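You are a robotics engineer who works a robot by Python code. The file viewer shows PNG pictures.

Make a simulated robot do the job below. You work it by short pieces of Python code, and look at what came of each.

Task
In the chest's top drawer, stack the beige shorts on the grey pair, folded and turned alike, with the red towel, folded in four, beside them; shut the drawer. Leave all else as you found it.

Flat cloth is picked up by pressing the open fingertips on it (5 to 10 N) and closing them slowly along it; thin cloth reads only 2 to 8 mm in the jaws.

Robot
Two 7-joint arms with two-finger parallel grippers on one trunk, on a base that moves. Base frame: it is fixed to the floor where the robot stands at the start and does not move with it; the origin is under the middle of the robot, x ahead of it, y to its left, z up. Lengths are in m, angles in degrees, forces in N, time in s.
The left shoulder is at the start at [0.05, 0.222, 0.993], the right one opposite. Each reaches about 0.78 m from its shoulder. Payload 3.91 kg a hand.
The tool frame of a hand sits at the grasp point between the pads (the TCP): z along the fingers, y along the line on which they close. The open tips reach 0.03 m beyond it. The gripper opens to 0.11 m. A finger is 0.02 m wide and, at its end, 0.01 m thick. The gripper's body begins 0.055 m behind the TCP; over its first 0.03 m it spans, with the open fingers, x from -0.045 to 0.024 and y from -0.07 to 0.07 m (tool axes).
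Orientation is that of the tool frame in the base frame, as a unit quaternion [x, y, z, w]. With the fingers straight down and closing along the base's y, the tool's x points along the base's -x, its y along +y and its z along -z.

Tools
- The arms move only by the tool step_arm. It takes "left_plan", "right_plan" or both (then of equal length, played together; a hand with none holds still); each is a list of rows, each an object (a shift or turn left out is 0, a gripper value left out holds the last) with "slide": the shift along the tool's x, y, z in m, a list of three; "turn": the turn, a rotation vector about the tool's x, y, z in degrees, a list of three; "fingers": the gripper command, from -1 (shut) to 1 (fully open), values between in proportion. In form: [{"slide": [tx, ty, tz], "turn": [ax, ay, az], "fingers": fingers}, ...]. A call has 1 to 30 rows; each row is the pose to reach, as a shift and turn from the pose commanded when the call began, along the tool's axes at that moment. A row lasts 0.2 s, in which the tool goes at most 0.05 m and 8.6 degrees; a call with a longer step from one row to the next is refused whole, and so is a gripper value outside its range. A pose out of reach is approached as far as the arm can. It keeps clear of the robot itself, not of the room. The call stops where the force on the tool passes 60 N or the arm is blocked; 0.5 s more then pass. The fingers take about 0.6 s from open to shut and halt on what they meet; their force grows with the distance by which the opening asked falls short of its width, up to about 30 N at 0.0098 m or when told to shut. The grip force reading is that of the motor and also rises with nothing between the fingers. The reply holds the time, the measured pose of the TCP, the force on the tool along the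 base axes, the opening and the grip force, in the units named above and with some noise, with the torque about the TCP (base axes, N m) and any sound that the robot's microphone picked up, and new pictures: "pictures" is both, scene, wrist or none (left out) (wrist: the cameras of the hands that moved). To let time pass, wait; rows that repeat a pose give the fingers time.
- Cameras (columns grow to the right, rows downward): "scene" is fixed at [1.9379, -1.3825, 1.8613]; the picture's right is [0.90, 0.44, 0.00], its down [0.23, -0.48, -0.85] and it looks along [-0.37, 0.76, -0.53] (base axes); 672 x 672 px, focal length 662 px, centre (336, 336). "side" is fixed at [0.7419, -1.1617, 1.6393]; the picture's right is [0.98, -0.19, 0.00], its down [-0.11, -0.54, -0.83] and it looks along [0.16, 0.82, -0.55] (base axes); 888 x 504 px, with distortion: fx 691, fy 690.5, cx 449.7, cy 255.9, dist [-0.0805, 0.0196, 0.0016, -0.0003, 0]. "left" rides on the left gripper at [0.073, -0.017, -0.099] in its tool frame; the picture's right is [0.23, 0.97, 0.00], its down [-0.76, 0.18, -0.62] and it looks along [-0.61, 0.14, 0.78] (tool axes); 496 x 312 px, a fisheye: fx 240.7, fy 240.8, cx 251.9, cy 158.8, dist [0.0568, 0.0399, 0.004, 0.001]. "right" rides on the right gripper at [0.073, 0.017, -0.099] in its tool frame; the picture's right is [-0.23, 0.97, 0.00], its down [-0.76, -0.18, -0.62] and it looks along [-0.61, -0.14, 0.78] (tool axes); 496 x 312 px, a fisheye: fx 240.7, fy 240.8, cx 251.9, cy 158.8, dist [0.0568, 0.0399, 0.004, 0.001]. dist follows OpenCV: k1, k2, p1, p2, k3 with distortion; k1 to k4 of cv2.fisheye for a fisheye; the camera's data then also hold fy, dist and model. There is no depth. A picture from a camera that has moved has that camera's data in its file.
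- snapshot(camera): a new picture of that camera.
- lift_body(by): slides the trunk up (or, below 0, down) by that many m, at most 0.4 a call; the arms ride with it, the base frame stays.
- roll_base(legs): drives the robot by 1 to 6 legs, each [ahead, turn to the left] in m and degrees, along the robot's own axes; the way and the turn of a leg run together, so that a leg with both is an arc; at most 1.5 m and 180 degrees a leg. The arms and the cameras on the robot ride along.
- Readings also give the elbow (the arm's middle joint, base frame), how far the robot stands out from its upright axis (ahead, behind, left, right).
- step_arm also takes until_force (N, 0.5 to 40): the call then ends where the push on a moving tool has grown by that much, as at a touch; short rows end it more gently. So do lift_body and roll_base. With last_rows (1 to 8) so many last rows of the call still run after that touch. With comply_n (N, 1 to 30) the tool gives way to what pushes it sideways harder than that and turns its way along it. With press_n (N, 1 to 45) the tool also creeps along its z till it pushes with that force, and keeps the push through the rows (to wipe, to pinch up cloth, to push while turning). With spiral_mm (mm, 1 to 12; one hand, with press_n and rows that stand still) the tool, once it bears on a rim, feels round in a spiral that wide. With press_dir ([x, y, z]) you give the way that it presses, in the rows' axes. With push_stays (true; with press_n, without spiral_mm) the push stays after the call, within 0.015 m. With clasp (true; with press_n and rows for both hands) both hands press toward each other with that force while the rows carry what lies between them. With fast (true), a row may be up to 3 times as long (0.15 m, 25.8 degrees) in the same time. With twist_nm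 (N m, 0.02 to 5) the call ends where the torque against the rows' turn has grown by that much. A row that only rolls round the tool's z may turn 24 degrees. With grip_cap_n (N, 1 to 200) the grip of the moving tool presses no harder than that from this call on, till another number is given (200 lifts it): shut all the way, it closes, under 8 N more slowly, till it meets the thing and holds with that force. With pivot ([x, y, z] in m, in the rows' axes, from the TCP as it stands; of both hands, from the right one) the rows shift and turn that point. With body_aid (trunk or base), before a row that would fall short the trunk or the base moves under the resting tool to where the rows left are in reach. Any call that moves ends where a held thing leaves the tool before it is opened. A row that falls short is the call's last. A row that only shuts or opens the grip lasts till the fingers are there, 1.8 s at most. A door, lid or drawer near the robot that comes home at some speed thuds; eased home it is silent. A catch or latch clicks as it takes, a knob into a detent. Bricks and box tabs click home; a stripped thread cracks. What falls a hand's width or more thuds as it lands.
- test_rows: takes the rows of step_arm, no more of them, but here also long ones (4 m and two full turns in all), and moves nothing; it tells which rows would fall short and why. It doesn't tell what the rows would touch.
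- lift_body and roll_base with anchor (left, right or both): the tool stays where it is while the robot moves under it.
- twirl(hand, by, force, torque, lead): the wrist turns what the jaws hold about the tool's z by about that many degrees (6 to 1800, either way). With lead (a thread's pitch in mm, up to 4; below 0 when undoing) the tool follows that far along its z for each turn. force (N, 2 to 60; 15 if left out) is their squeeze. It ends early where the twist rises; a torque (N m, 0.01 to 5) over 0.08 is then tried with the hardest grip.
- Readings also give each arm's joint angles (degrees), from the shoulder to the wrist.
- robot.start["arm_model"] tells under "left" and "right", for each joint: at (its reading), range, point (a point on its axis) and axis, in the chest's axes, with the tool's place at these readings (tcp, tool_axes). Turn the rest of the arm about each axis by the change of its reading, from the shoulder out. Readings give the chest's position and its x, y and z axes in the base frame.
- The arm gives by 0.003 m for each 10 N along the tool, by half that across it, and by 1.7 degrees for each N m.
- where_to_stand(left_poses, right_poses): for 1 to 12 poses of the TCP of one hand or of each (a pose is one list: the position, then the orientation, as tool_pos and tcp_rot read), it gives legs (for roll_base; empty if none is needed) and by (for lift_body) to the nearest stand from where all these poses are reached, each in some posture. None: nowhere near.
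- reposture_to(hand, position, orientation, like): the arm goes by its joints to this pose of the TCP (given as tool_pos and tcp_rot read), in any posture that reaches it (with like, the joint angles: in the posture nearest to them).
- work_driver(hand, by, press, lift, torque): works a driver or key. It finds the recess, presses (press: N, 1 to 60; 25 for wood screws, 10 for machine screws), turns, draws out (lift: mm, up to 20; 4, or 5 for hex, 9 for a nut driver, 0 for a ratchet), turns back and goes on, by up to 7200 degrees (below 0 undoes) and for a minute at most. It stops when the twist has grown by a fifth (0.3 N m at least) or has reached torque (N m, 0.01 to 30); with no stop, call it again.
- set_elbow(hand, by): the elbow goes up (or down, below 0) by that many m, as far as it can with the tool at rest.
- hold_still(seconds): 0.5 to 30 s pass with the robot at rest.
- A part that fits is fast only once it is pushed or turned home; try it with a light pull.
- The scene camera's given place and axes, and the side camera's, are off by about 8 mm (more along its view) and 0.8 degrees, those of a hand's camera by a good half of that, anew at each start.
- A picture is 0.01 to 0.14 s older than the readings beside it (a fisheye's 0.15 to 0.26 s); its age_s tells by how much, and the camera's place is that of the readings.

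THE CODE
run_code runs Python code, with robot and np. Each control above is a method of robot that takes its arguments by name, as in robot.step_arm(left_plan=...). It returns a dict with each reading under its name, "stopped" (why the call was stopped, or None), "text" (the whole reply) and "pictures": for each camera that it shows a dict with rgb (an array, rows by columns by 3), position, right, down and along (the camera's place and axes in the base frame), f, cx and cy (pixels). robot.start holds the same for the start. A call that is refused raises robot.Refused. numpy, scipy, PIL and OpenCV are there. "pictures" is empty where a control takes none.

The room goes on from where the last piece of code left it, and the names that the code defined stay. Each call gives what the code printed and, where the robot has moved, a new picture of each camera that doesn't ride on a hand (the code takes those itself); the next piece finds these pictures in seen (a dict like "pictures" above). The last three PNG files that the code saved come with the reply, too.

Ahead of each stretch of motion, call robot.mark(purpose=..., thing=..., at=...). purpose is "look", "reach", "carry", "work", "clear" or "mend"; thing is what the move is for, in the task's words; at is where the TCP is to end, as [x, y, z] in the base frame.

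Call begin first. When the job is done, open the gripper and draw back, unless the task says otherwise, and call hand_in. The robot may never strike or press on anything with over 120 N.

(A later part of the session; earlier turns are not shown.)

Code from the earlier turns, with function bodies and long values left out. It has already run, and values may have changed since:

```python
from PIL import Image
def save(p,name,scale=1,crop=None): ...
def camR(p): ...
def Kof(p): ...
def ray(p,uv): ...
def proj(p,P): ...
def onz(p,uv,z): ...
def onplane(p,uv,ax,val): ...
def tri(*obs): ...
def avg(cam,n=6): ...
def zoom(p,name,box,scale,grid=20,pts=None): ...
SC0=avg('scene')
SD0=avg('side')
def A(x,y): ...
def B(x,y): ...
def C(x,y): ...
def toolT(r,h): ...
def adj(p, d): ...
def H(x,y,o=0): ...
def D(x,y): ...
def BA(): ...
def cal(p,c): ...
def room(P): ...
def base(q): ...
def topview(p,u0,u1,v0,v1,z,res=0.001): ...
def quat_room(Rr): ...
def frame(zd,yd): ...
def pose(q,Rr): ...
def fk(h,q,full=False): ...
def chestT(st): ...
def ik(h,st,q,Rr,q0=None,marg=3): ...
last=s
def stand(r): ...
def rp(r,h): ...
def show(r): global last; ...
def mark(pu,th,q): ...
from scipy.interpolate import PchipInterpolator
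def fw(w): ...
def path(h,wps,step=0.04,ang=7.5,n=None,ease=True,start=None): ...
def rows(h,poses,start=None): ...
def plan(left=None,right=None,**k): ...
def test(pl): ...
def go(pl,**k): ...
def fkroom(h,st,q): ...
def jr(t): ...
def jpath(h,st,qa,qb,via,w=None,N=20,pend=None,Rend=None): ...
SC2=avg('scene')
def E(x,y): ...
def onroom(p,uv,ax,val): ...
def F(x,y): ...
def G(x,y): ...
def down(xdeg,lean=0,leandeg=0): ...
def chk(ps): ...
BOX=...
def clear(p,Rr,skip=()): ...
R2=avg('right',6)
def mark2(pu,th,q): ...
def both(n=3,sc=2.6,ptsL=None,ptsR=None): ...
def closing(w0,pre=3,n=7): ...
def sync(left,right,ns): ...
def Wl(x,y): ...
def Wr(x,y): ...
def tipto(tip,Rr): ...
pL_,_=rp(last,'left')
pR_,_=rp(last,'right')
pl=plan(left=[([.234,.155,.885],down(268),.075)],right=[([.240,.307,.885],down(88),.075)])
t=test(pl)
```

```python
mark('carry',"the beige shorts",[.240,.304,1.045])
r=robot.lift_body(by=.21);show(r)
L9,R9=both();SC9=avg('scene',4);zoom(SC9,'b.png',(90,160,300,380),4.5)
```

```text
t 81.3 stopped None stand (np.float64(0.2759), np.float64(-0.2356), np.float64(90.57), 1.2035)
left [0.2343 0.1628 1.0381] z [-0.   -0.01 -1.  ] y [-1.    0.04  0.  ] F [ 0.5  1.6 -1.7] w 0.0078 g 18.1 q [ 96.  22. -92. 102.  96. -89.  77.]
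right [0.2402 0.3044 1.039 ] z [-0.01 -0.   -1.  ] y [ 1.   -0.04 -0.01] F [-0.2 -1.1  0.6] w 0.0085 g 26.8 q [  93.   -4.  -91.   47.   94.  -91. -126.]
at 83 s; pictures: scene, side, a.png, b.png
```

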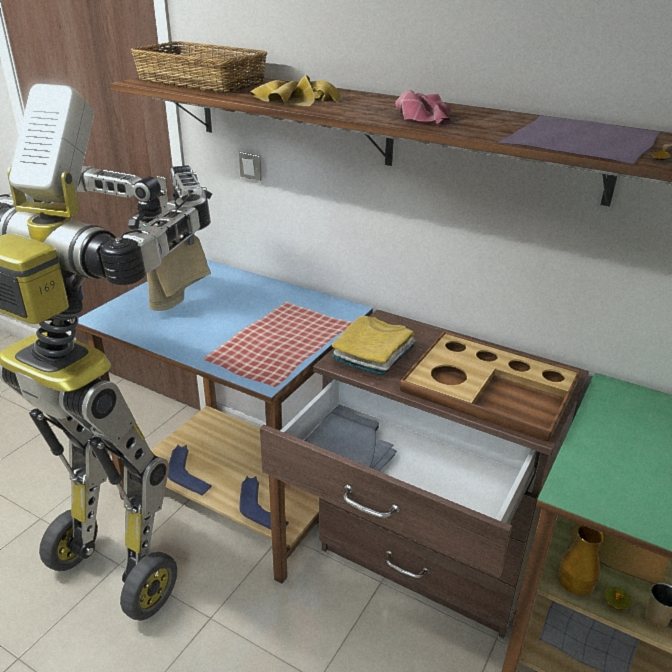

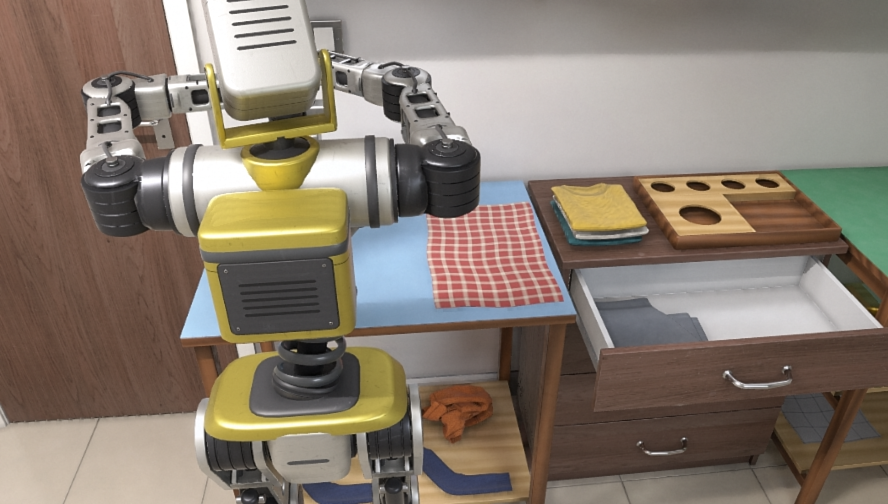

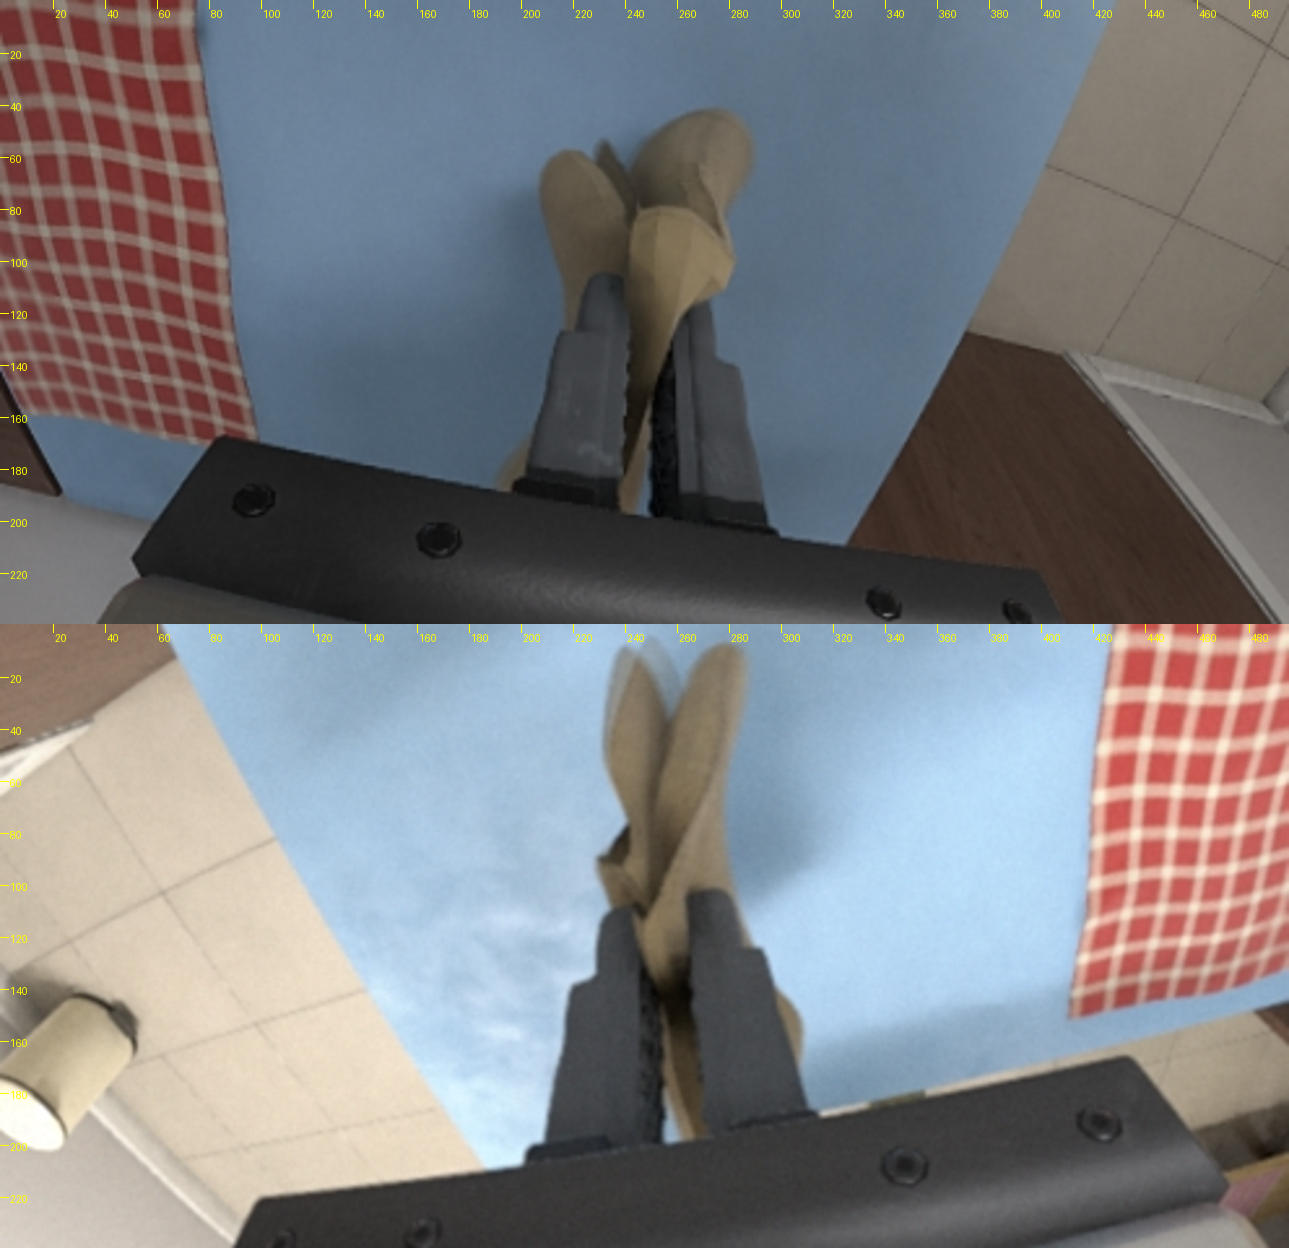

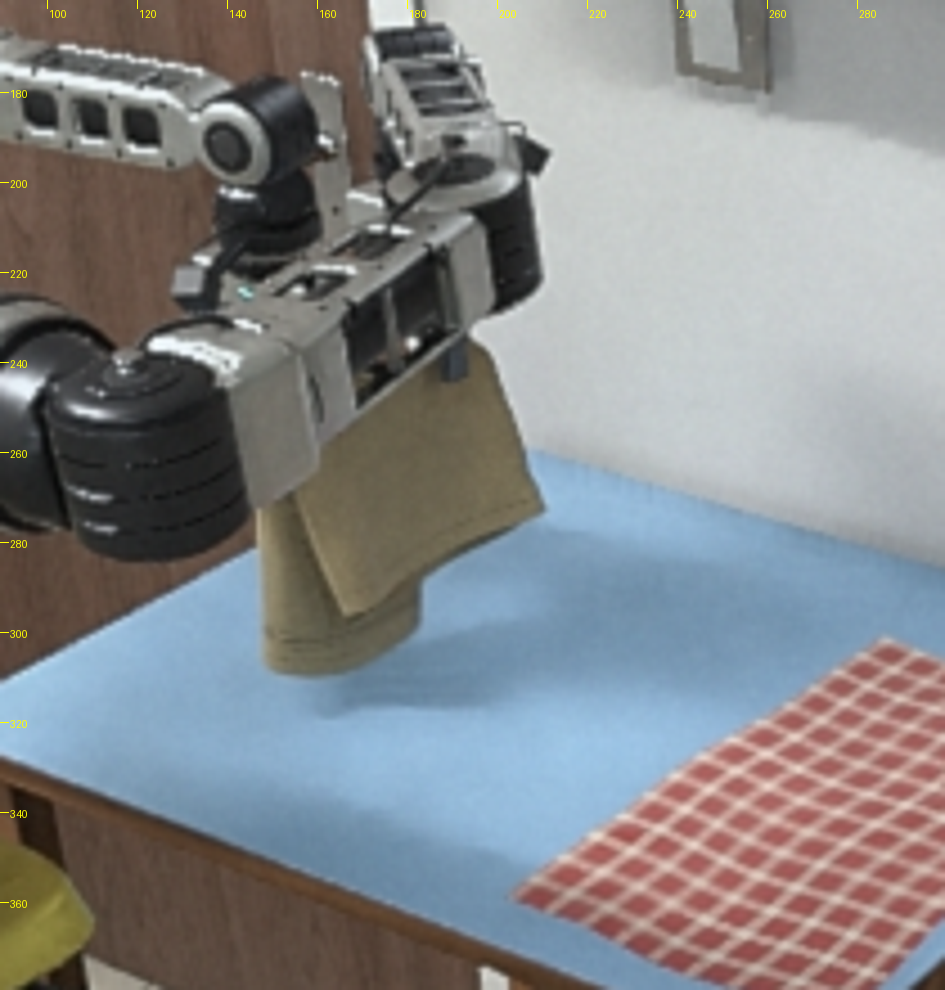

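```python
sc=cal(SC0,'scene');sd=cal(SD0,'side')
print('shirts FR',room(tri((sc,C(252,216)),(sd,D(372,222)))[0]),'FL',room(tri((sc,C(97,168)),(sd,D(112,243)))[0]))
s9=cal(SC9,'scene')
def J(x,y): return (90+x/4.5-.5,160+y/4.5-.5)
print('waist bottom',onroom(s9,[J(265,665),J(420,625)],0,.23).round(3),'hem',onroom(s9,[J(345,615),J(545,510)],0,.26).round(3))
def simlegs(st,legs):
    u,v,h=st[:3];out=[]
    for d,a in legs:
        for i in range(20):
            h+=a/40;u+=d/20*np.cos(np.radians(h));v+=d/20*np.sin(np.radians(h));h+=a/40
        out.append((round(u,3),round(v,3),round(h,1)))
    return out
legs=[[-.19,-20],[0,-72],[.345,0],[.175,72]];print(simlegs(stand(last),legs))
```

```text
shirts FR [0.98740731 0.23529899 0.857     ] FL [0.8172396  0.24070563 0.8483    ]
waist bottom [[0.23  0.109 0.863]
 [0.23  0.262 0.825]] hem [[0.26  0.161 0.887]
 [0.26  0.375 0.88 ]]
[(np.float64(0.245), np.float64(-0.422), np.float64(70.6)), (np.float64(0.245), np.float64(-0.422), np.float64(-1.4)), (np.float64(0.59), np.float64(-0.431), np.float64(-1.4)), (np.float64(0.725), np.float64(-0.338), np.float64(70.6))]
at 83 s; pictures: none, as the robot has not moved
```

```python
mark('carry',"the beige shorts",[.865,.185,1.04])
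r=robot.roll_base(legs=legs);show(r)
L10,R10=both()
```

```text
t 93.1 stopped None stand (np.float64(0.7351), np.float64(-0.3487), np.float64(69.07), 1.2036)
left [0.8381 0.0407 1.0381] z [-0.   -0.01 -1.  ] y [-0.92  0.4   0.  ] F [ 1.9  1.5 -2. ] w 0.0076 g 17.8 q [ 96.  22. -92. 102.  96. -89.  78.]
right [0.8967 0.1706 1.0398] z [-0.  0. -1.] y [ 0.91 -0.41 -0.  ] F [-0.7 -1.   0.4] w 0.0081 g 25.2 q [  93.   -4.  -91.   47.   93.  -92. -126.]
at 94 s; pictures: scene, side, a.png
```

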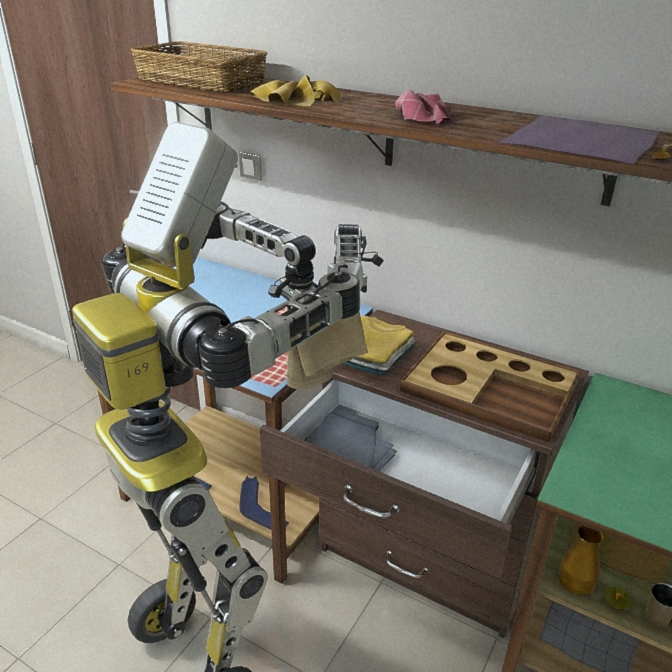

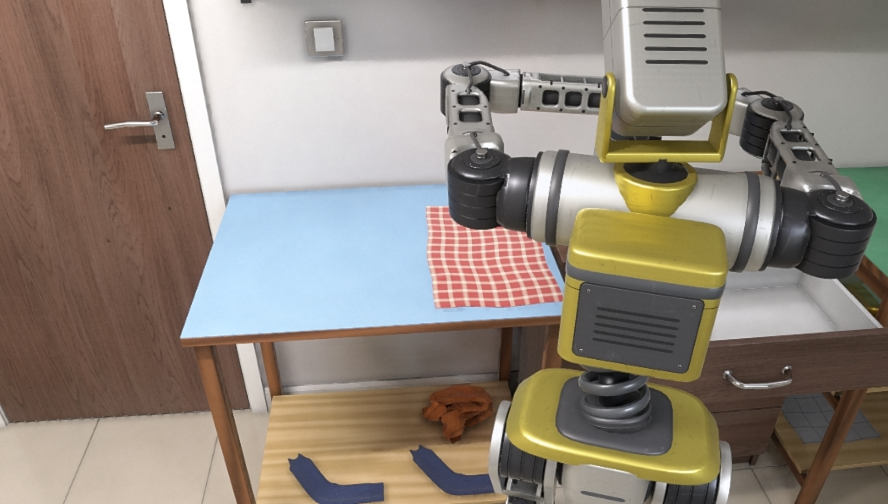

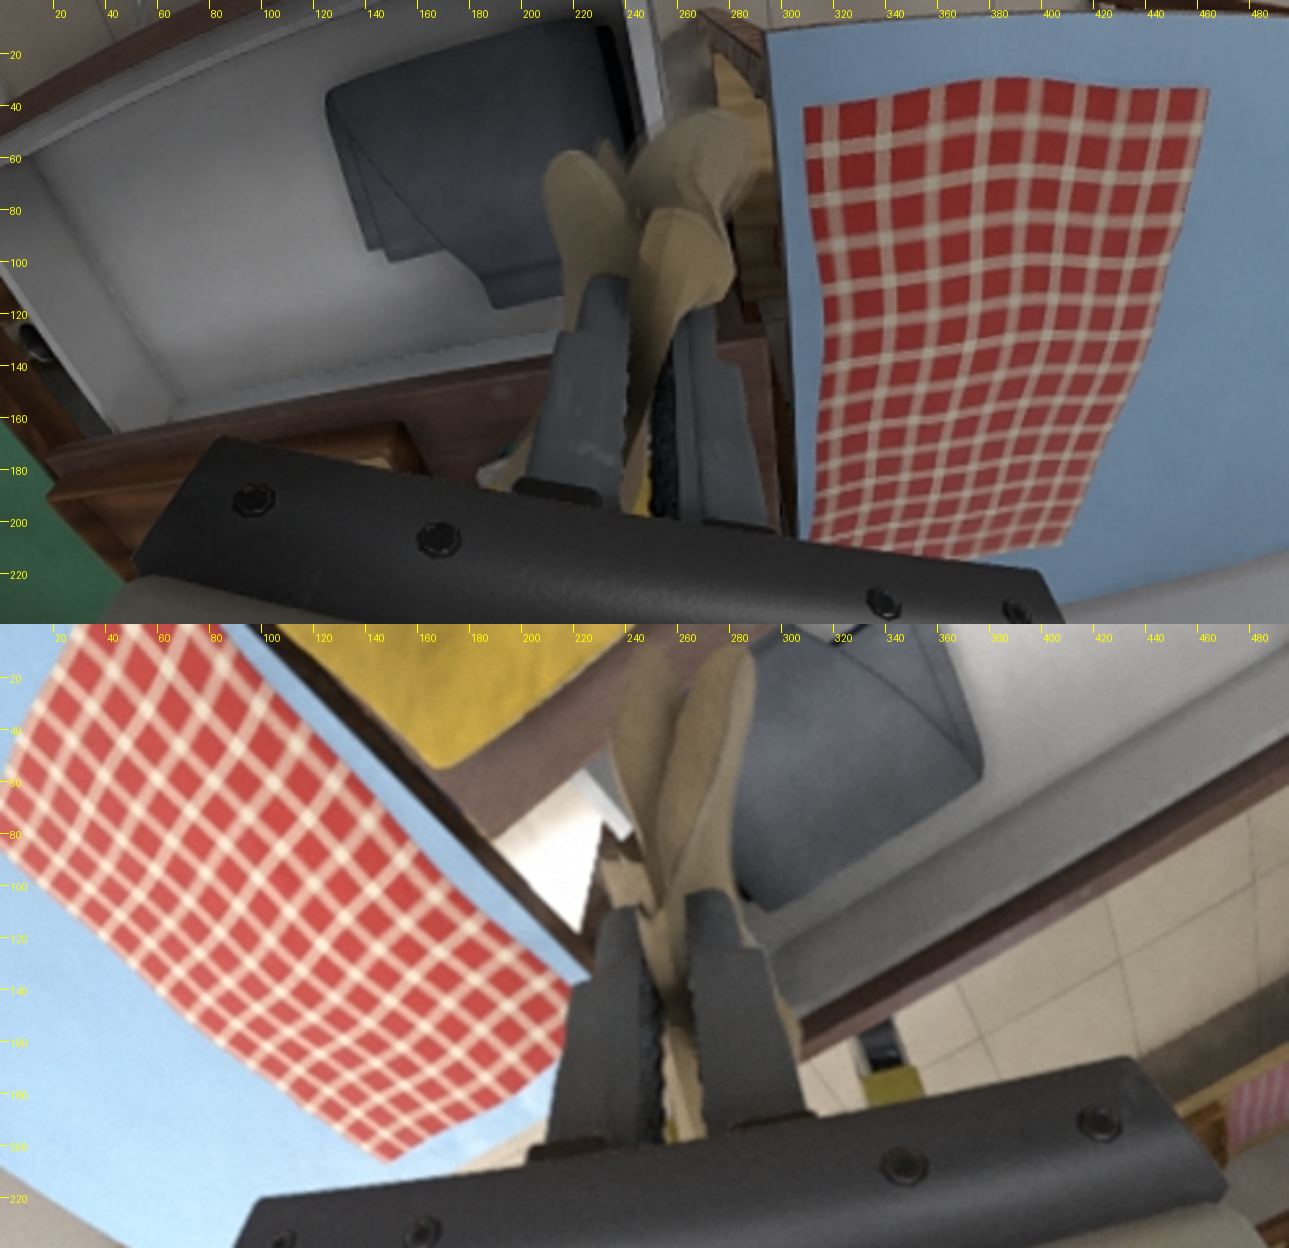

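```python
lc=cal(L10,'left');rc=cal(R10,'right')
im=Image.new('RGB',(1520,800));im.paste(topview(lc,.78,1.16,-.12,.28,.675,.0005),(0,0));im.paste(topview(rc,.78,1.16,-.12,.28,.675,.0005),(760,0));im.save('b.png')
for n,o in(('FR',[(lc,Wl(326,97)),(rc,Wr(984,775))]),('waistR',[(lc,Wl(494,309)),(cal(R2,'right'),H(515,203)),(cal(SC2,'scene'),E(710,430))]),('hem2',[(lc,Wl(368,250)),(cal(SC2,'scene'),E(822,607))]),('hem1',[(lc,Wl(388,262)),(cal(SC2,'scene'),E(800,572)),(cal(R2,'right'),H(569,42))])):
    P,e=tri(*o);print(n,room(P).round(3),e)
```

```text
FR [ 1.071 -0.01   0.68 ] [0.0028, 0.0028]
waistR [1.004 0.193 0.676] [0.0037, 0.0075, 0.0045]
hem2 [1.097 0.121 0.667] [0.0005, 0.0005]
hem1 [1.082 0.131 0.672] [0.0026, 0.0017, 0.0038]
at 94 s; pictures: b.png
```

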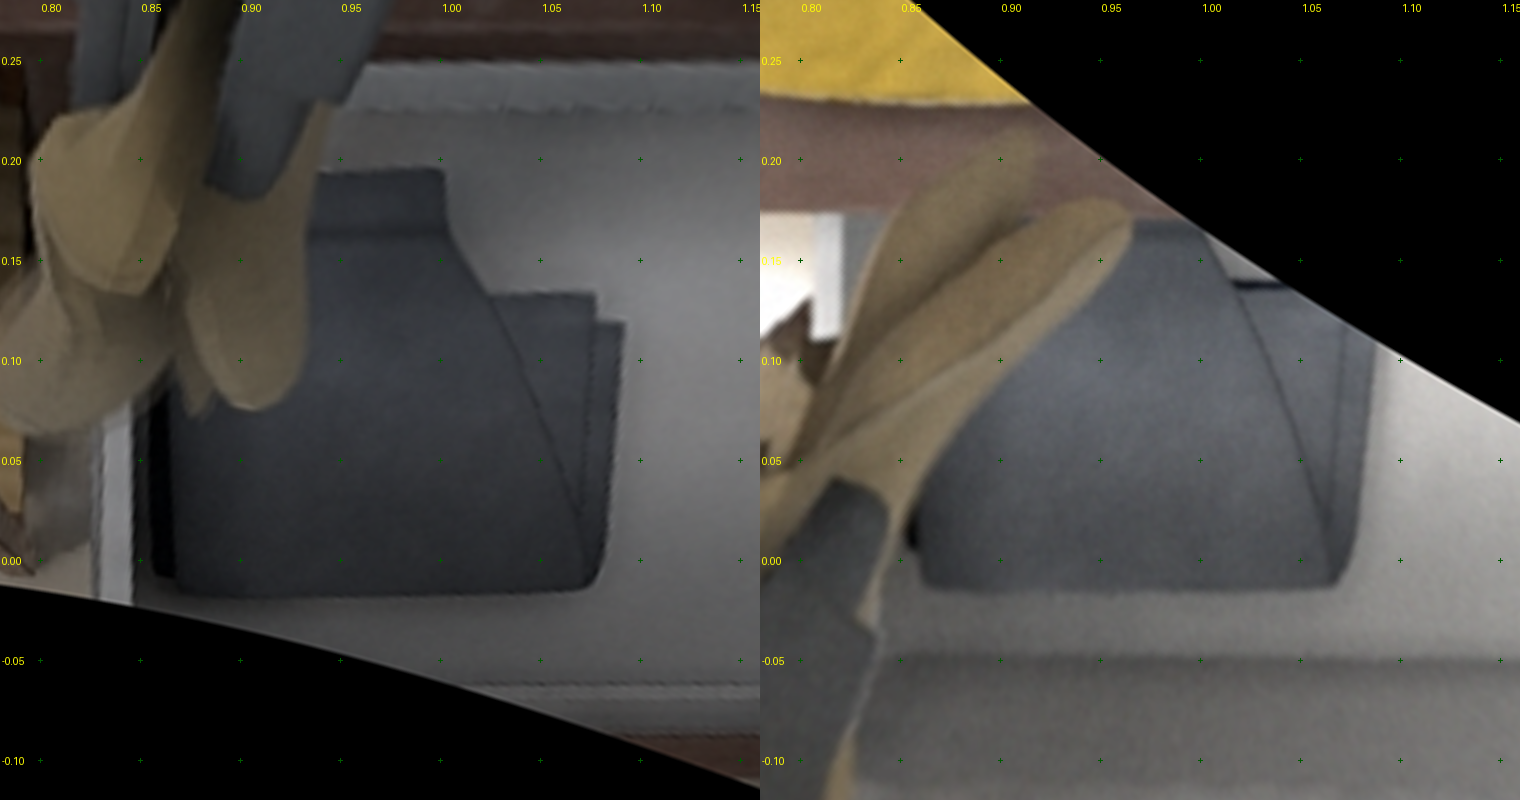

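```python
def pairplan(keys,ns,d=None,widths=None):
    """keys: (centre xyz, angle of left->right in deg, lean of fingers toward angle+90)"""
    pl_,Rl=rp(last,'left');pr_,Rr_=rp(last,'right');d0=np.linalg.norm((pr_-pl_)[:2]);d=d or d0
    a0=np.degrees(np.arctan2(*(pr_-pl_)[[1,0]]));nrm=np.array([-np.sin(np.radians(a0)),np.cos(np.radians(a0)),0])
    l0=np.degrees(np.arcsin(((Rl[:,2]+Rr_[:,2])/2)@nrm))
    K=np.array([np.r_[(pl_+pr_)/2,a0,l0,d0]]+[np.r_[k[0],k[1],k[2],d] for k in keys]);c=np.r_[0,np.cumsum(ns)];f=PchipInterpolator(c,K)
    Lp=[];Rp=[]
    for i in range(1,c[-1]+1):
        x=f(i);a=x[3];e=np.array([np.cos(np.radians(a)),np.sin(np.radians(a)),0])*x[5]/2
        w=None if widths is None else widths[np.searchsorted(c,i)-1]
        Lp.append((x[:3]-e,down(a+180,x[4],a+90),w));Rp.append((x[:3]+e,down(a,x[4],a+90),w))
    print('steps',chk([(pl_,Rl,0)]+Lp),chk([(pr_,Rr_,0)]+Rp),'clear',min(clear(p,R_) for p,R_,w in Lp),min(clear(p,R_) for p,R_,w in Rp))
    return {'left_plan':rows('left',Lp),'right_plan':rows('right',Rp)}
BOX['front']=([.80,-.098,.62],[1.467,-.08,.777]);BOX['fw']=([.83,-.08,.64],[1.437,-.065,.746])
pl=pairplan([([.958,.115,1.035],4,0),([.966,.125,.93],0,6)],[12,7]);t=test(pl)
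if 'fall short' not in t['text']:
    mark('carry',"the beige shorts",[1.037,.125,.93]);r=go(pl);L11,R11=both();SC11=avg('scene',3);zoom(SC11,'b.png',(260,280,460,480),5)
```

```text
steps (np.float64(0.021), np.float64(8.9)) (np.float64(0.021), np.float64(8.1)) clear (0.08, 'shirts') (0.08, 'shirts')
19 rows: every row is in reach
Traceback (most recent call last):
  File "code44", line 18, in <module>
    mark('carry',"the beige shorts",[1.037,.125,.93]);r=go(pl);L11,R11=both();SC11=avg('scene',3);zoom(SC11,'b.png',(260,280,460,480),5)
                                                        ~~^^^^
  File "code10", line 44, in go
    r=robot.step_arm(**pl,**k);show(r);return r
Refused: row 1 steps farther than a row can; nothing moved
at 96 s; pictures: scene, side
```

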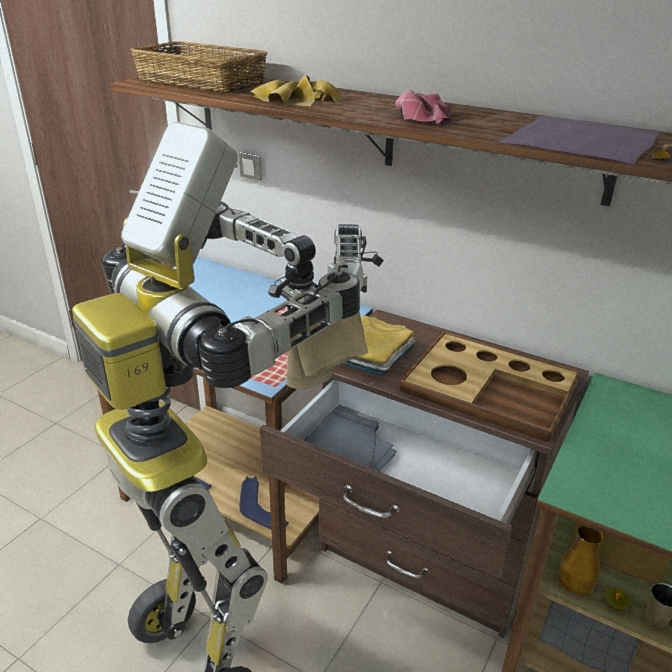

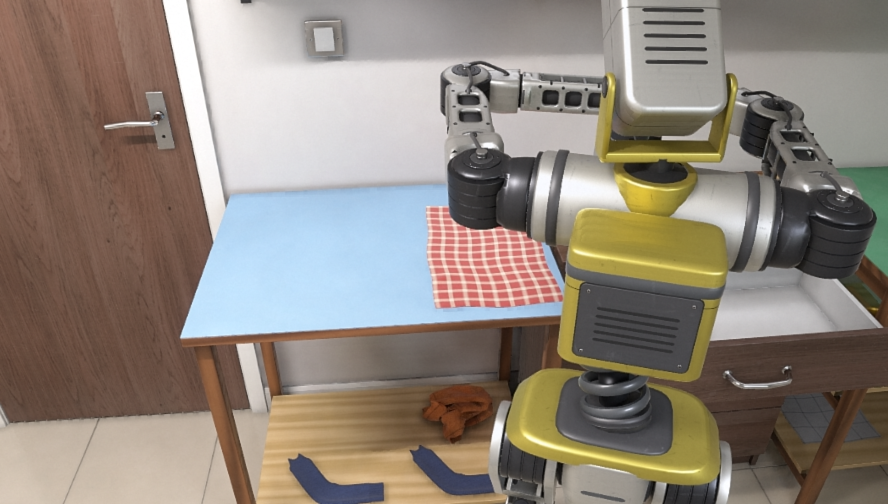

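```python
def pairplan(keys,ns,d=None,widths=None,soft=True):
    pl_,Rl=rp(last,'left');pr_,Rr_=rp(last,'right');d0=np.linalg.norm((pr_-pl_)[:2]);d=d or d0
    a0=np.degrees(np.arctan2(*(pr_-pl_)[[1,0]]));nrm=np.array([-np.sin(np.radians(a0)),np.cos(np.radians(a0)),0])
    l0=np.degrees(np.arcsin(((Rl[:,2]+Rr_[:,2])/2)@nrm))
    K=np.array([np.r_[(pl_+pr_)/2,a0,l0,d0]]+[np.r_[k[0],k[1],k[2],d] for k in keys]);c=np.r_[0,np.cumsum(ns)]
    f=PchipInterpolator(np.r_[-1,c,c[-1]+1],np.vstack([K[:1],K,K[-1:]])) if soft else PchipInterpolator(c,K)
    Lp=[];Rp=[]
    for i in range(1,c[-1]+1):
        x=f(i);a=x[3];e=np.array([np.cos(np.radians(a)),np.sin(np.radians(a)),0])*x[5]/2
        w=None if widths is None else widths[np.searchsorted(c,i)-1]
        Lp.append((x[:3]-e,down(a+180,x[4],a+90),w));Rp.append((x[:3]+e,down(a,x[4],a+90),w))
    print('steps',chk([(pl_,Rl,0)]+Lp),chk([(pr_,Rr_,0)]+Rp),'clear',min(clear(p,R_) for p,R_,w in Lp),min(clear(p,R_) for p,R_,w in Rp))
    return {'left_plan':rows('left',Lp),'right_plan':rows('right',Rp)}
pl=pairplan([([.958,.115,1.035],4,0),([.966,.125,.93],0,6)],[13,7]);t=test(pl)
if 'fall short' not in t['text']:
    mark('carry',"the beige shorts",[1.037,.125,.93]);r=go(pl);L11,R11=both();SC11=avg('scene',3);zoom(SC11,'b.png',(260,280,460,480),5)
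```

```text
steps (np.float64(0.022), np.float64(6.9)) (np.float64(0.022), np.float64(6.9)) clear (0.08, 'shirts') (0.08, 'shirts')
20 rows: every row is in reach
t 100.5 stopped None stand (np.float64(0.7351), np.float64(-0.3486), np.float64(69.07), 1.2019)
left [0.8949 0.1248 0.9303] z [-0.    0.1  -0.99] y [-0.    0.99  0.1 ] F [ 1.8  0.7 -0.4] w 0.0076 g 17.4 q [ 85.  10. -99.  75.  82. -79.  -2.]
right [1.0378 0.1258 0.9306] z [-0.    0.1  -0.99] y [ 0.01 -0.99 -0.1 ] F [-3.  -0.1  1.8] w 0.0079 g 25.1 q [ 83.  24. -95.  72.  84. -75. -62.]
["left joints allow a turn about the tool's z of: [170.0, -180.0]", "right joints allow a turn about the tool's z of: [230.0, -110.0]"]
at 101 s; pictures: scene, side, a.png, b.png
```

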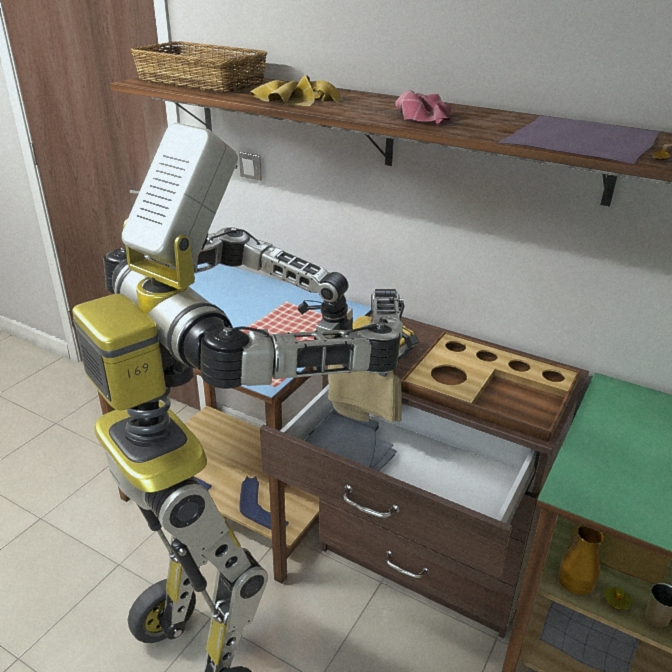

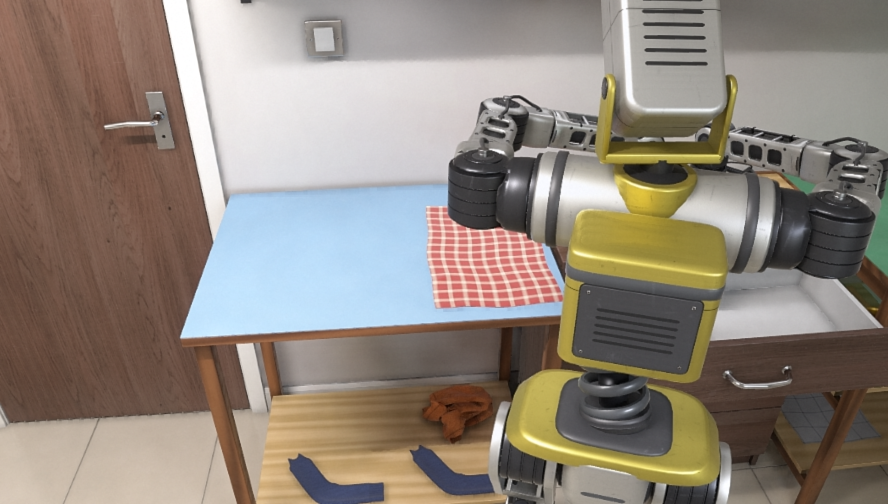

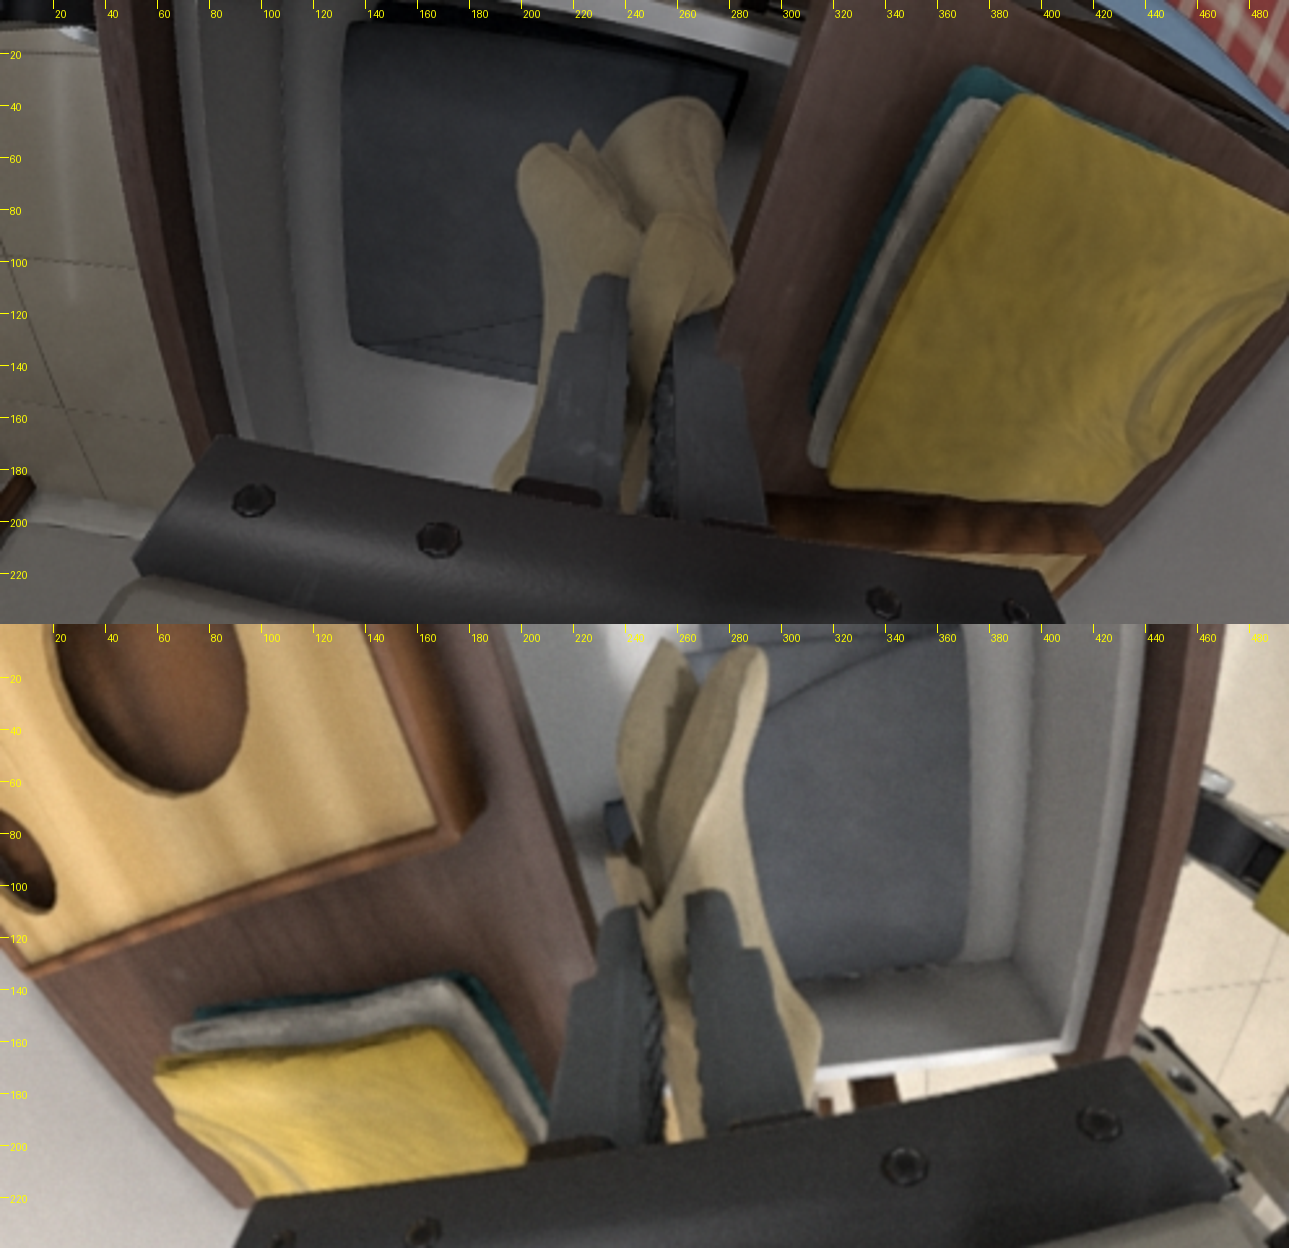

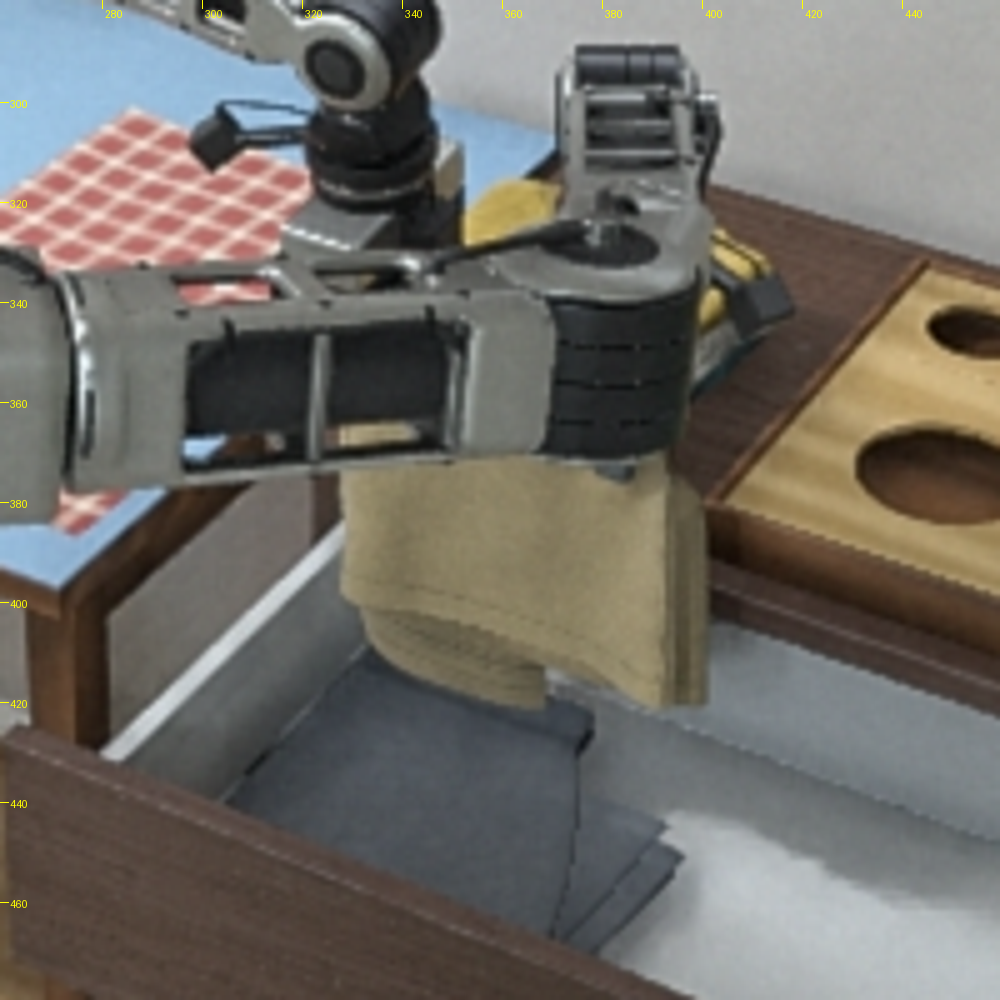

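```python
def tk(u,v,z,lean,a=0): return ([u,v-.03*np.sin(np.radians(lean)),z+.03*np.cos(np.radians(lean))],a,lean)
pl=pairplan([tk(.966,.160,.858,22),tk(.966,.135,.815,27)],[6,4]);t=test(pl)
if 'fall short' not in t['text']:
    mark('carry',"the beige shorts",[1.037,.121,.842]);r=go(pl);L11,R11=both();SC11=avg('scene',3);zoom(SC11,'b.png',(280,330,440,480),6)
```

```text
steps (np.float64(0.017), np.float64(3.7)) (np.float64(0.017), np.float64(3.7)) clear (0.037, 'chest') (0.037, 'chest')
10 rows: every row is in reach
t 103.6 stopped None stand (np.float64(0.7351), np.float64(-0.3486), np.float64(69.07), 1.2042)
left [0.8949 0.1218 0.8414] z [ 0.    0.46 -0.89] y [0.   0.89 0.46] F [ 3.1  0.4 -1.8] w 0.0075 g 17.3 q [  78.    5. -113.   79.   54.  -71.   19.]
right [1.0378 0.1208 0.8421] z [ 0.01  0.46 -0.89] y [-0.01 -0.89 -0.46] F [-2.2 -1.5 -0.2] w 0.0078 g 24.6 q [  72.   32. -101.   84.   55.  -48.  -43.]
["left joints allow a turn about the tool's z of: [200.0, -200.0]", "right joints allow a turn about the tool's z of: [280.0, -150.0]"]
at 104 s; pictures: scene, side, a.png, b.png
```

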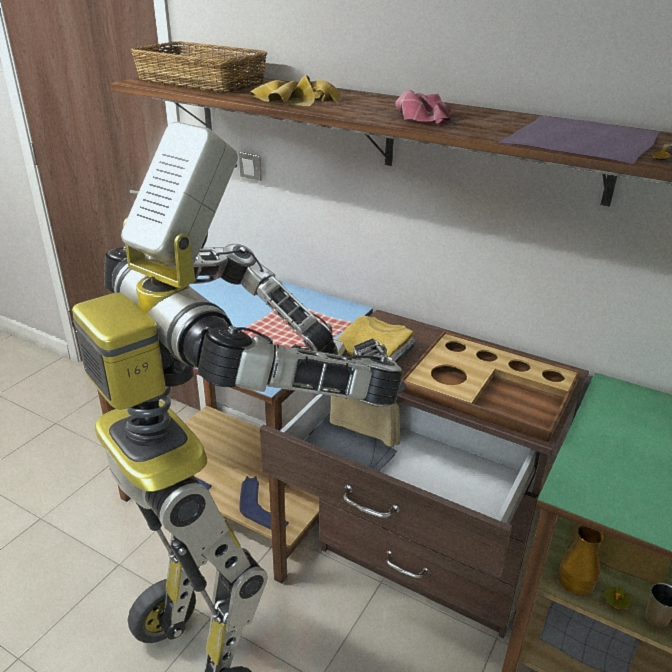

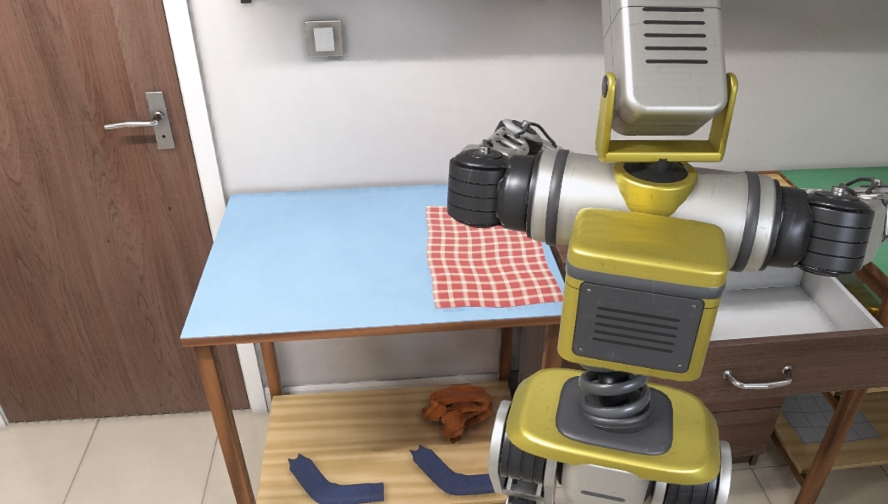

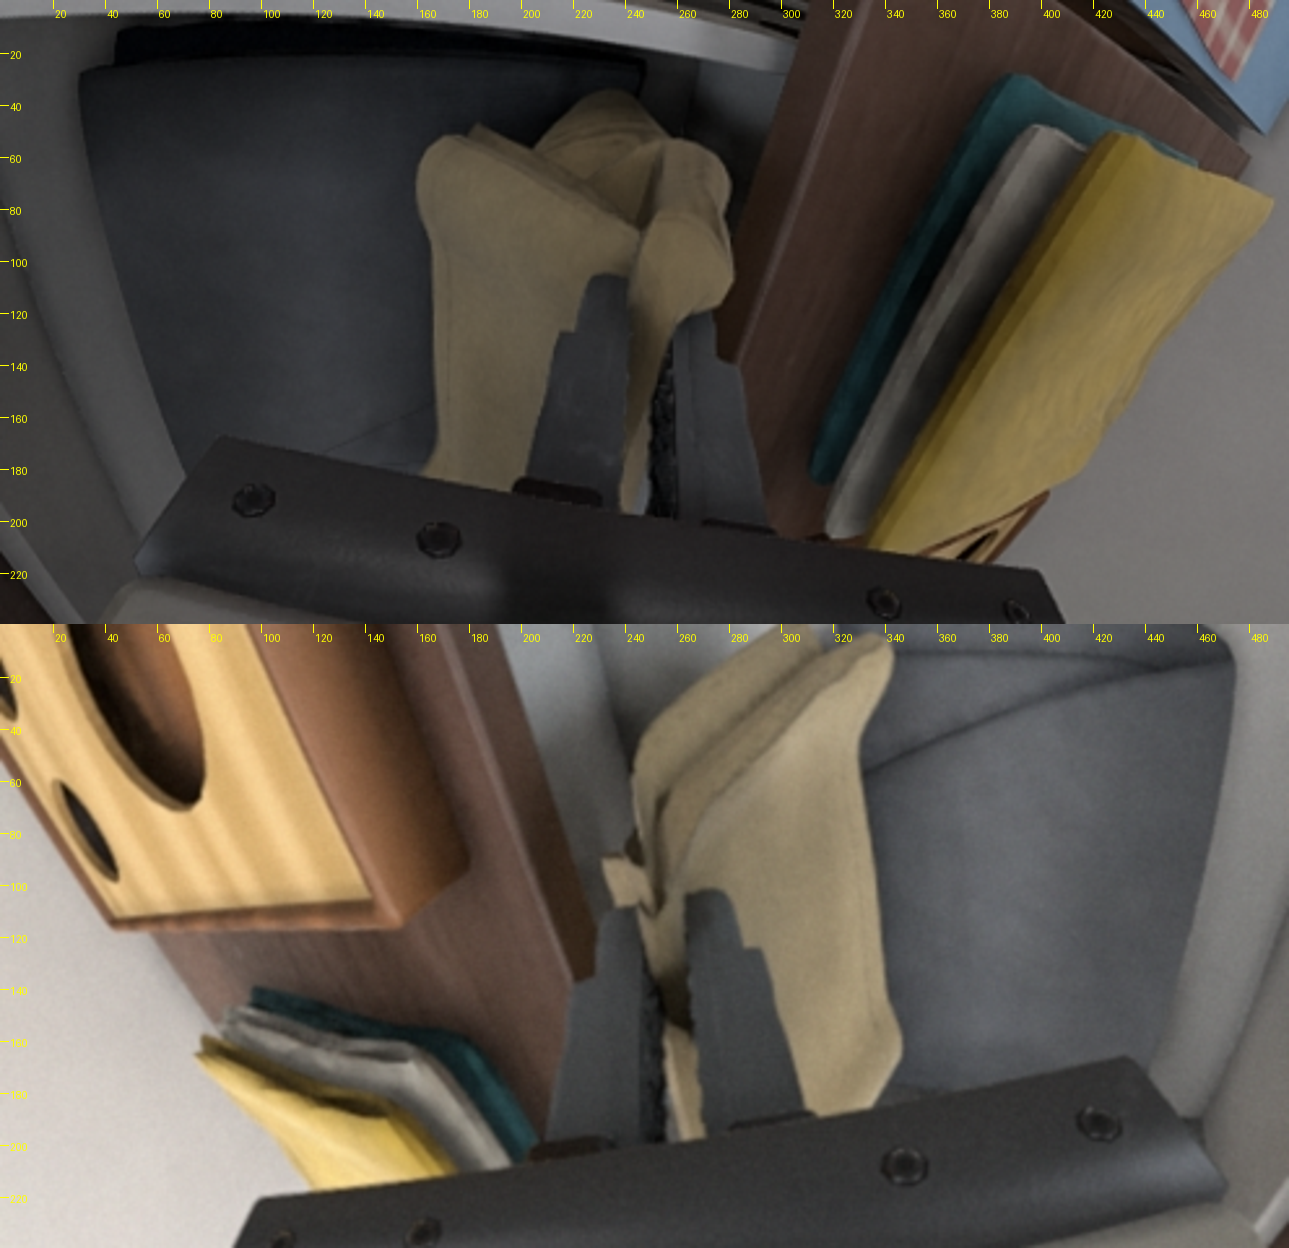

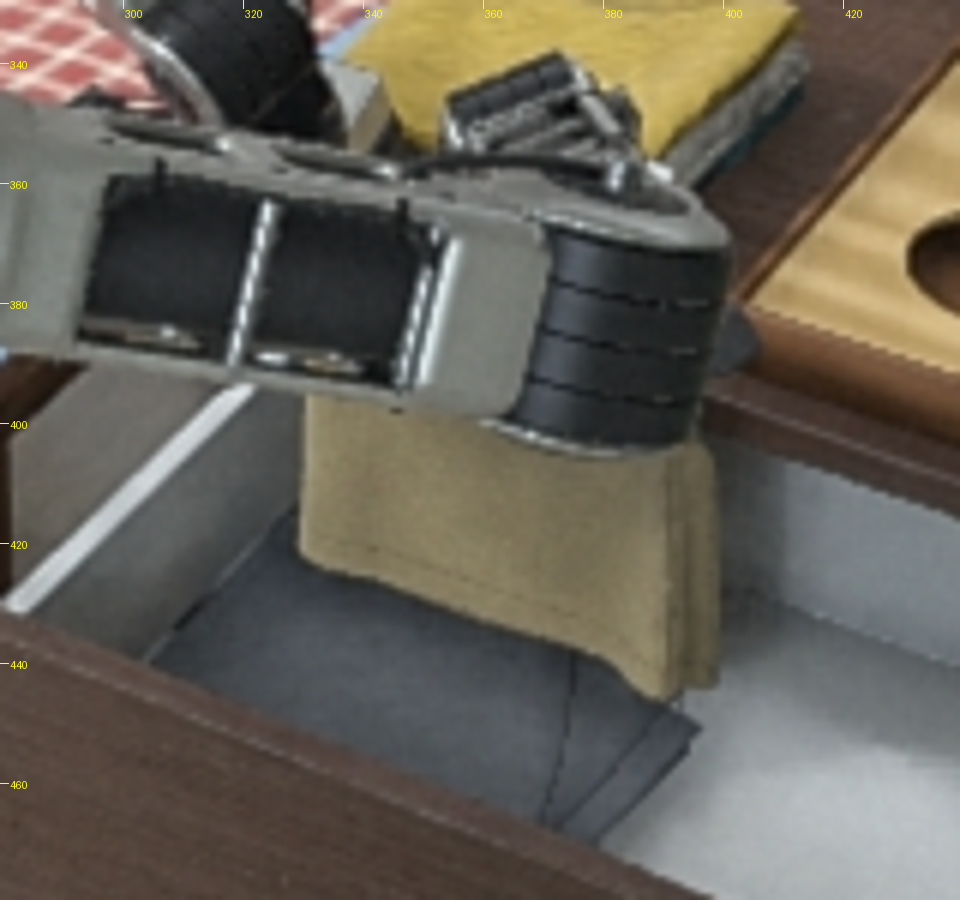

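```python
lc=cal(L11,'left');rc=cal(R11,'right');s11=cal(SC11,'scene')
def K6(x,y): return (280+x/6-.5,330+y/6-.5)
for n,o in(('hem outer',[(rc,Wr(878,636)),(s11,K6(662,697))]),('hem inner',[(lc,Wl(430,150)),(s11,K6(303,557))]),('hem inner2',[(lc,Wl(430,160)),(rc,Wr(900,1045))])):
    P,e=tri(*o);print(n,room(P).round(3),e)
for z in(.685,.70,.72): print(z,onroom(lc,[Wl(610,90),Wl(535,150),Wl(655,135),Wl(640,65)],2,z).round(3)[:,:2].tolist())
print(onroom(lc,[Wl(728,185),Wl(665,138),Wl(640,225)],0,.868).round(3))
zoom(L11,'a.png',(140,10,310,150),7)
im=np.asarray(Image.open('a.png')).astype(float);Image.fromarray(np.clip(im*2,0,255).astype(np.uint8)).save('a.png')
zoom(R11,'b.png',(200,0,370,140),7)
```

```text
hem outer [1.084 0.102 0.693] [0.0002, 0.0002]
hem inner [0.895 0.104 0.692] [0.0003, 0.0003]
hem inner2 [0.9   0.105 0.691] [0.0001, 0.0001]
0.685 [[0.869, 0.176], [0.896, 0.148], [0.886, 0.202], [0.857, 0.187]]
0.7 [[0.866, 0.169], [0.892, 0.143], [0.882, 0.193], [0.854, 0.179]]
0.72 [[0.862, 0.159], [0.885, 0.136], [0.876, 0.181], [0.851, 0.169]]
[[0.868 0.165 0.792]
 [0.868 0.166 0.753]
 [0.868 0.124 0.82 ]]
at 104 s; pictures: a.png, b.png
```

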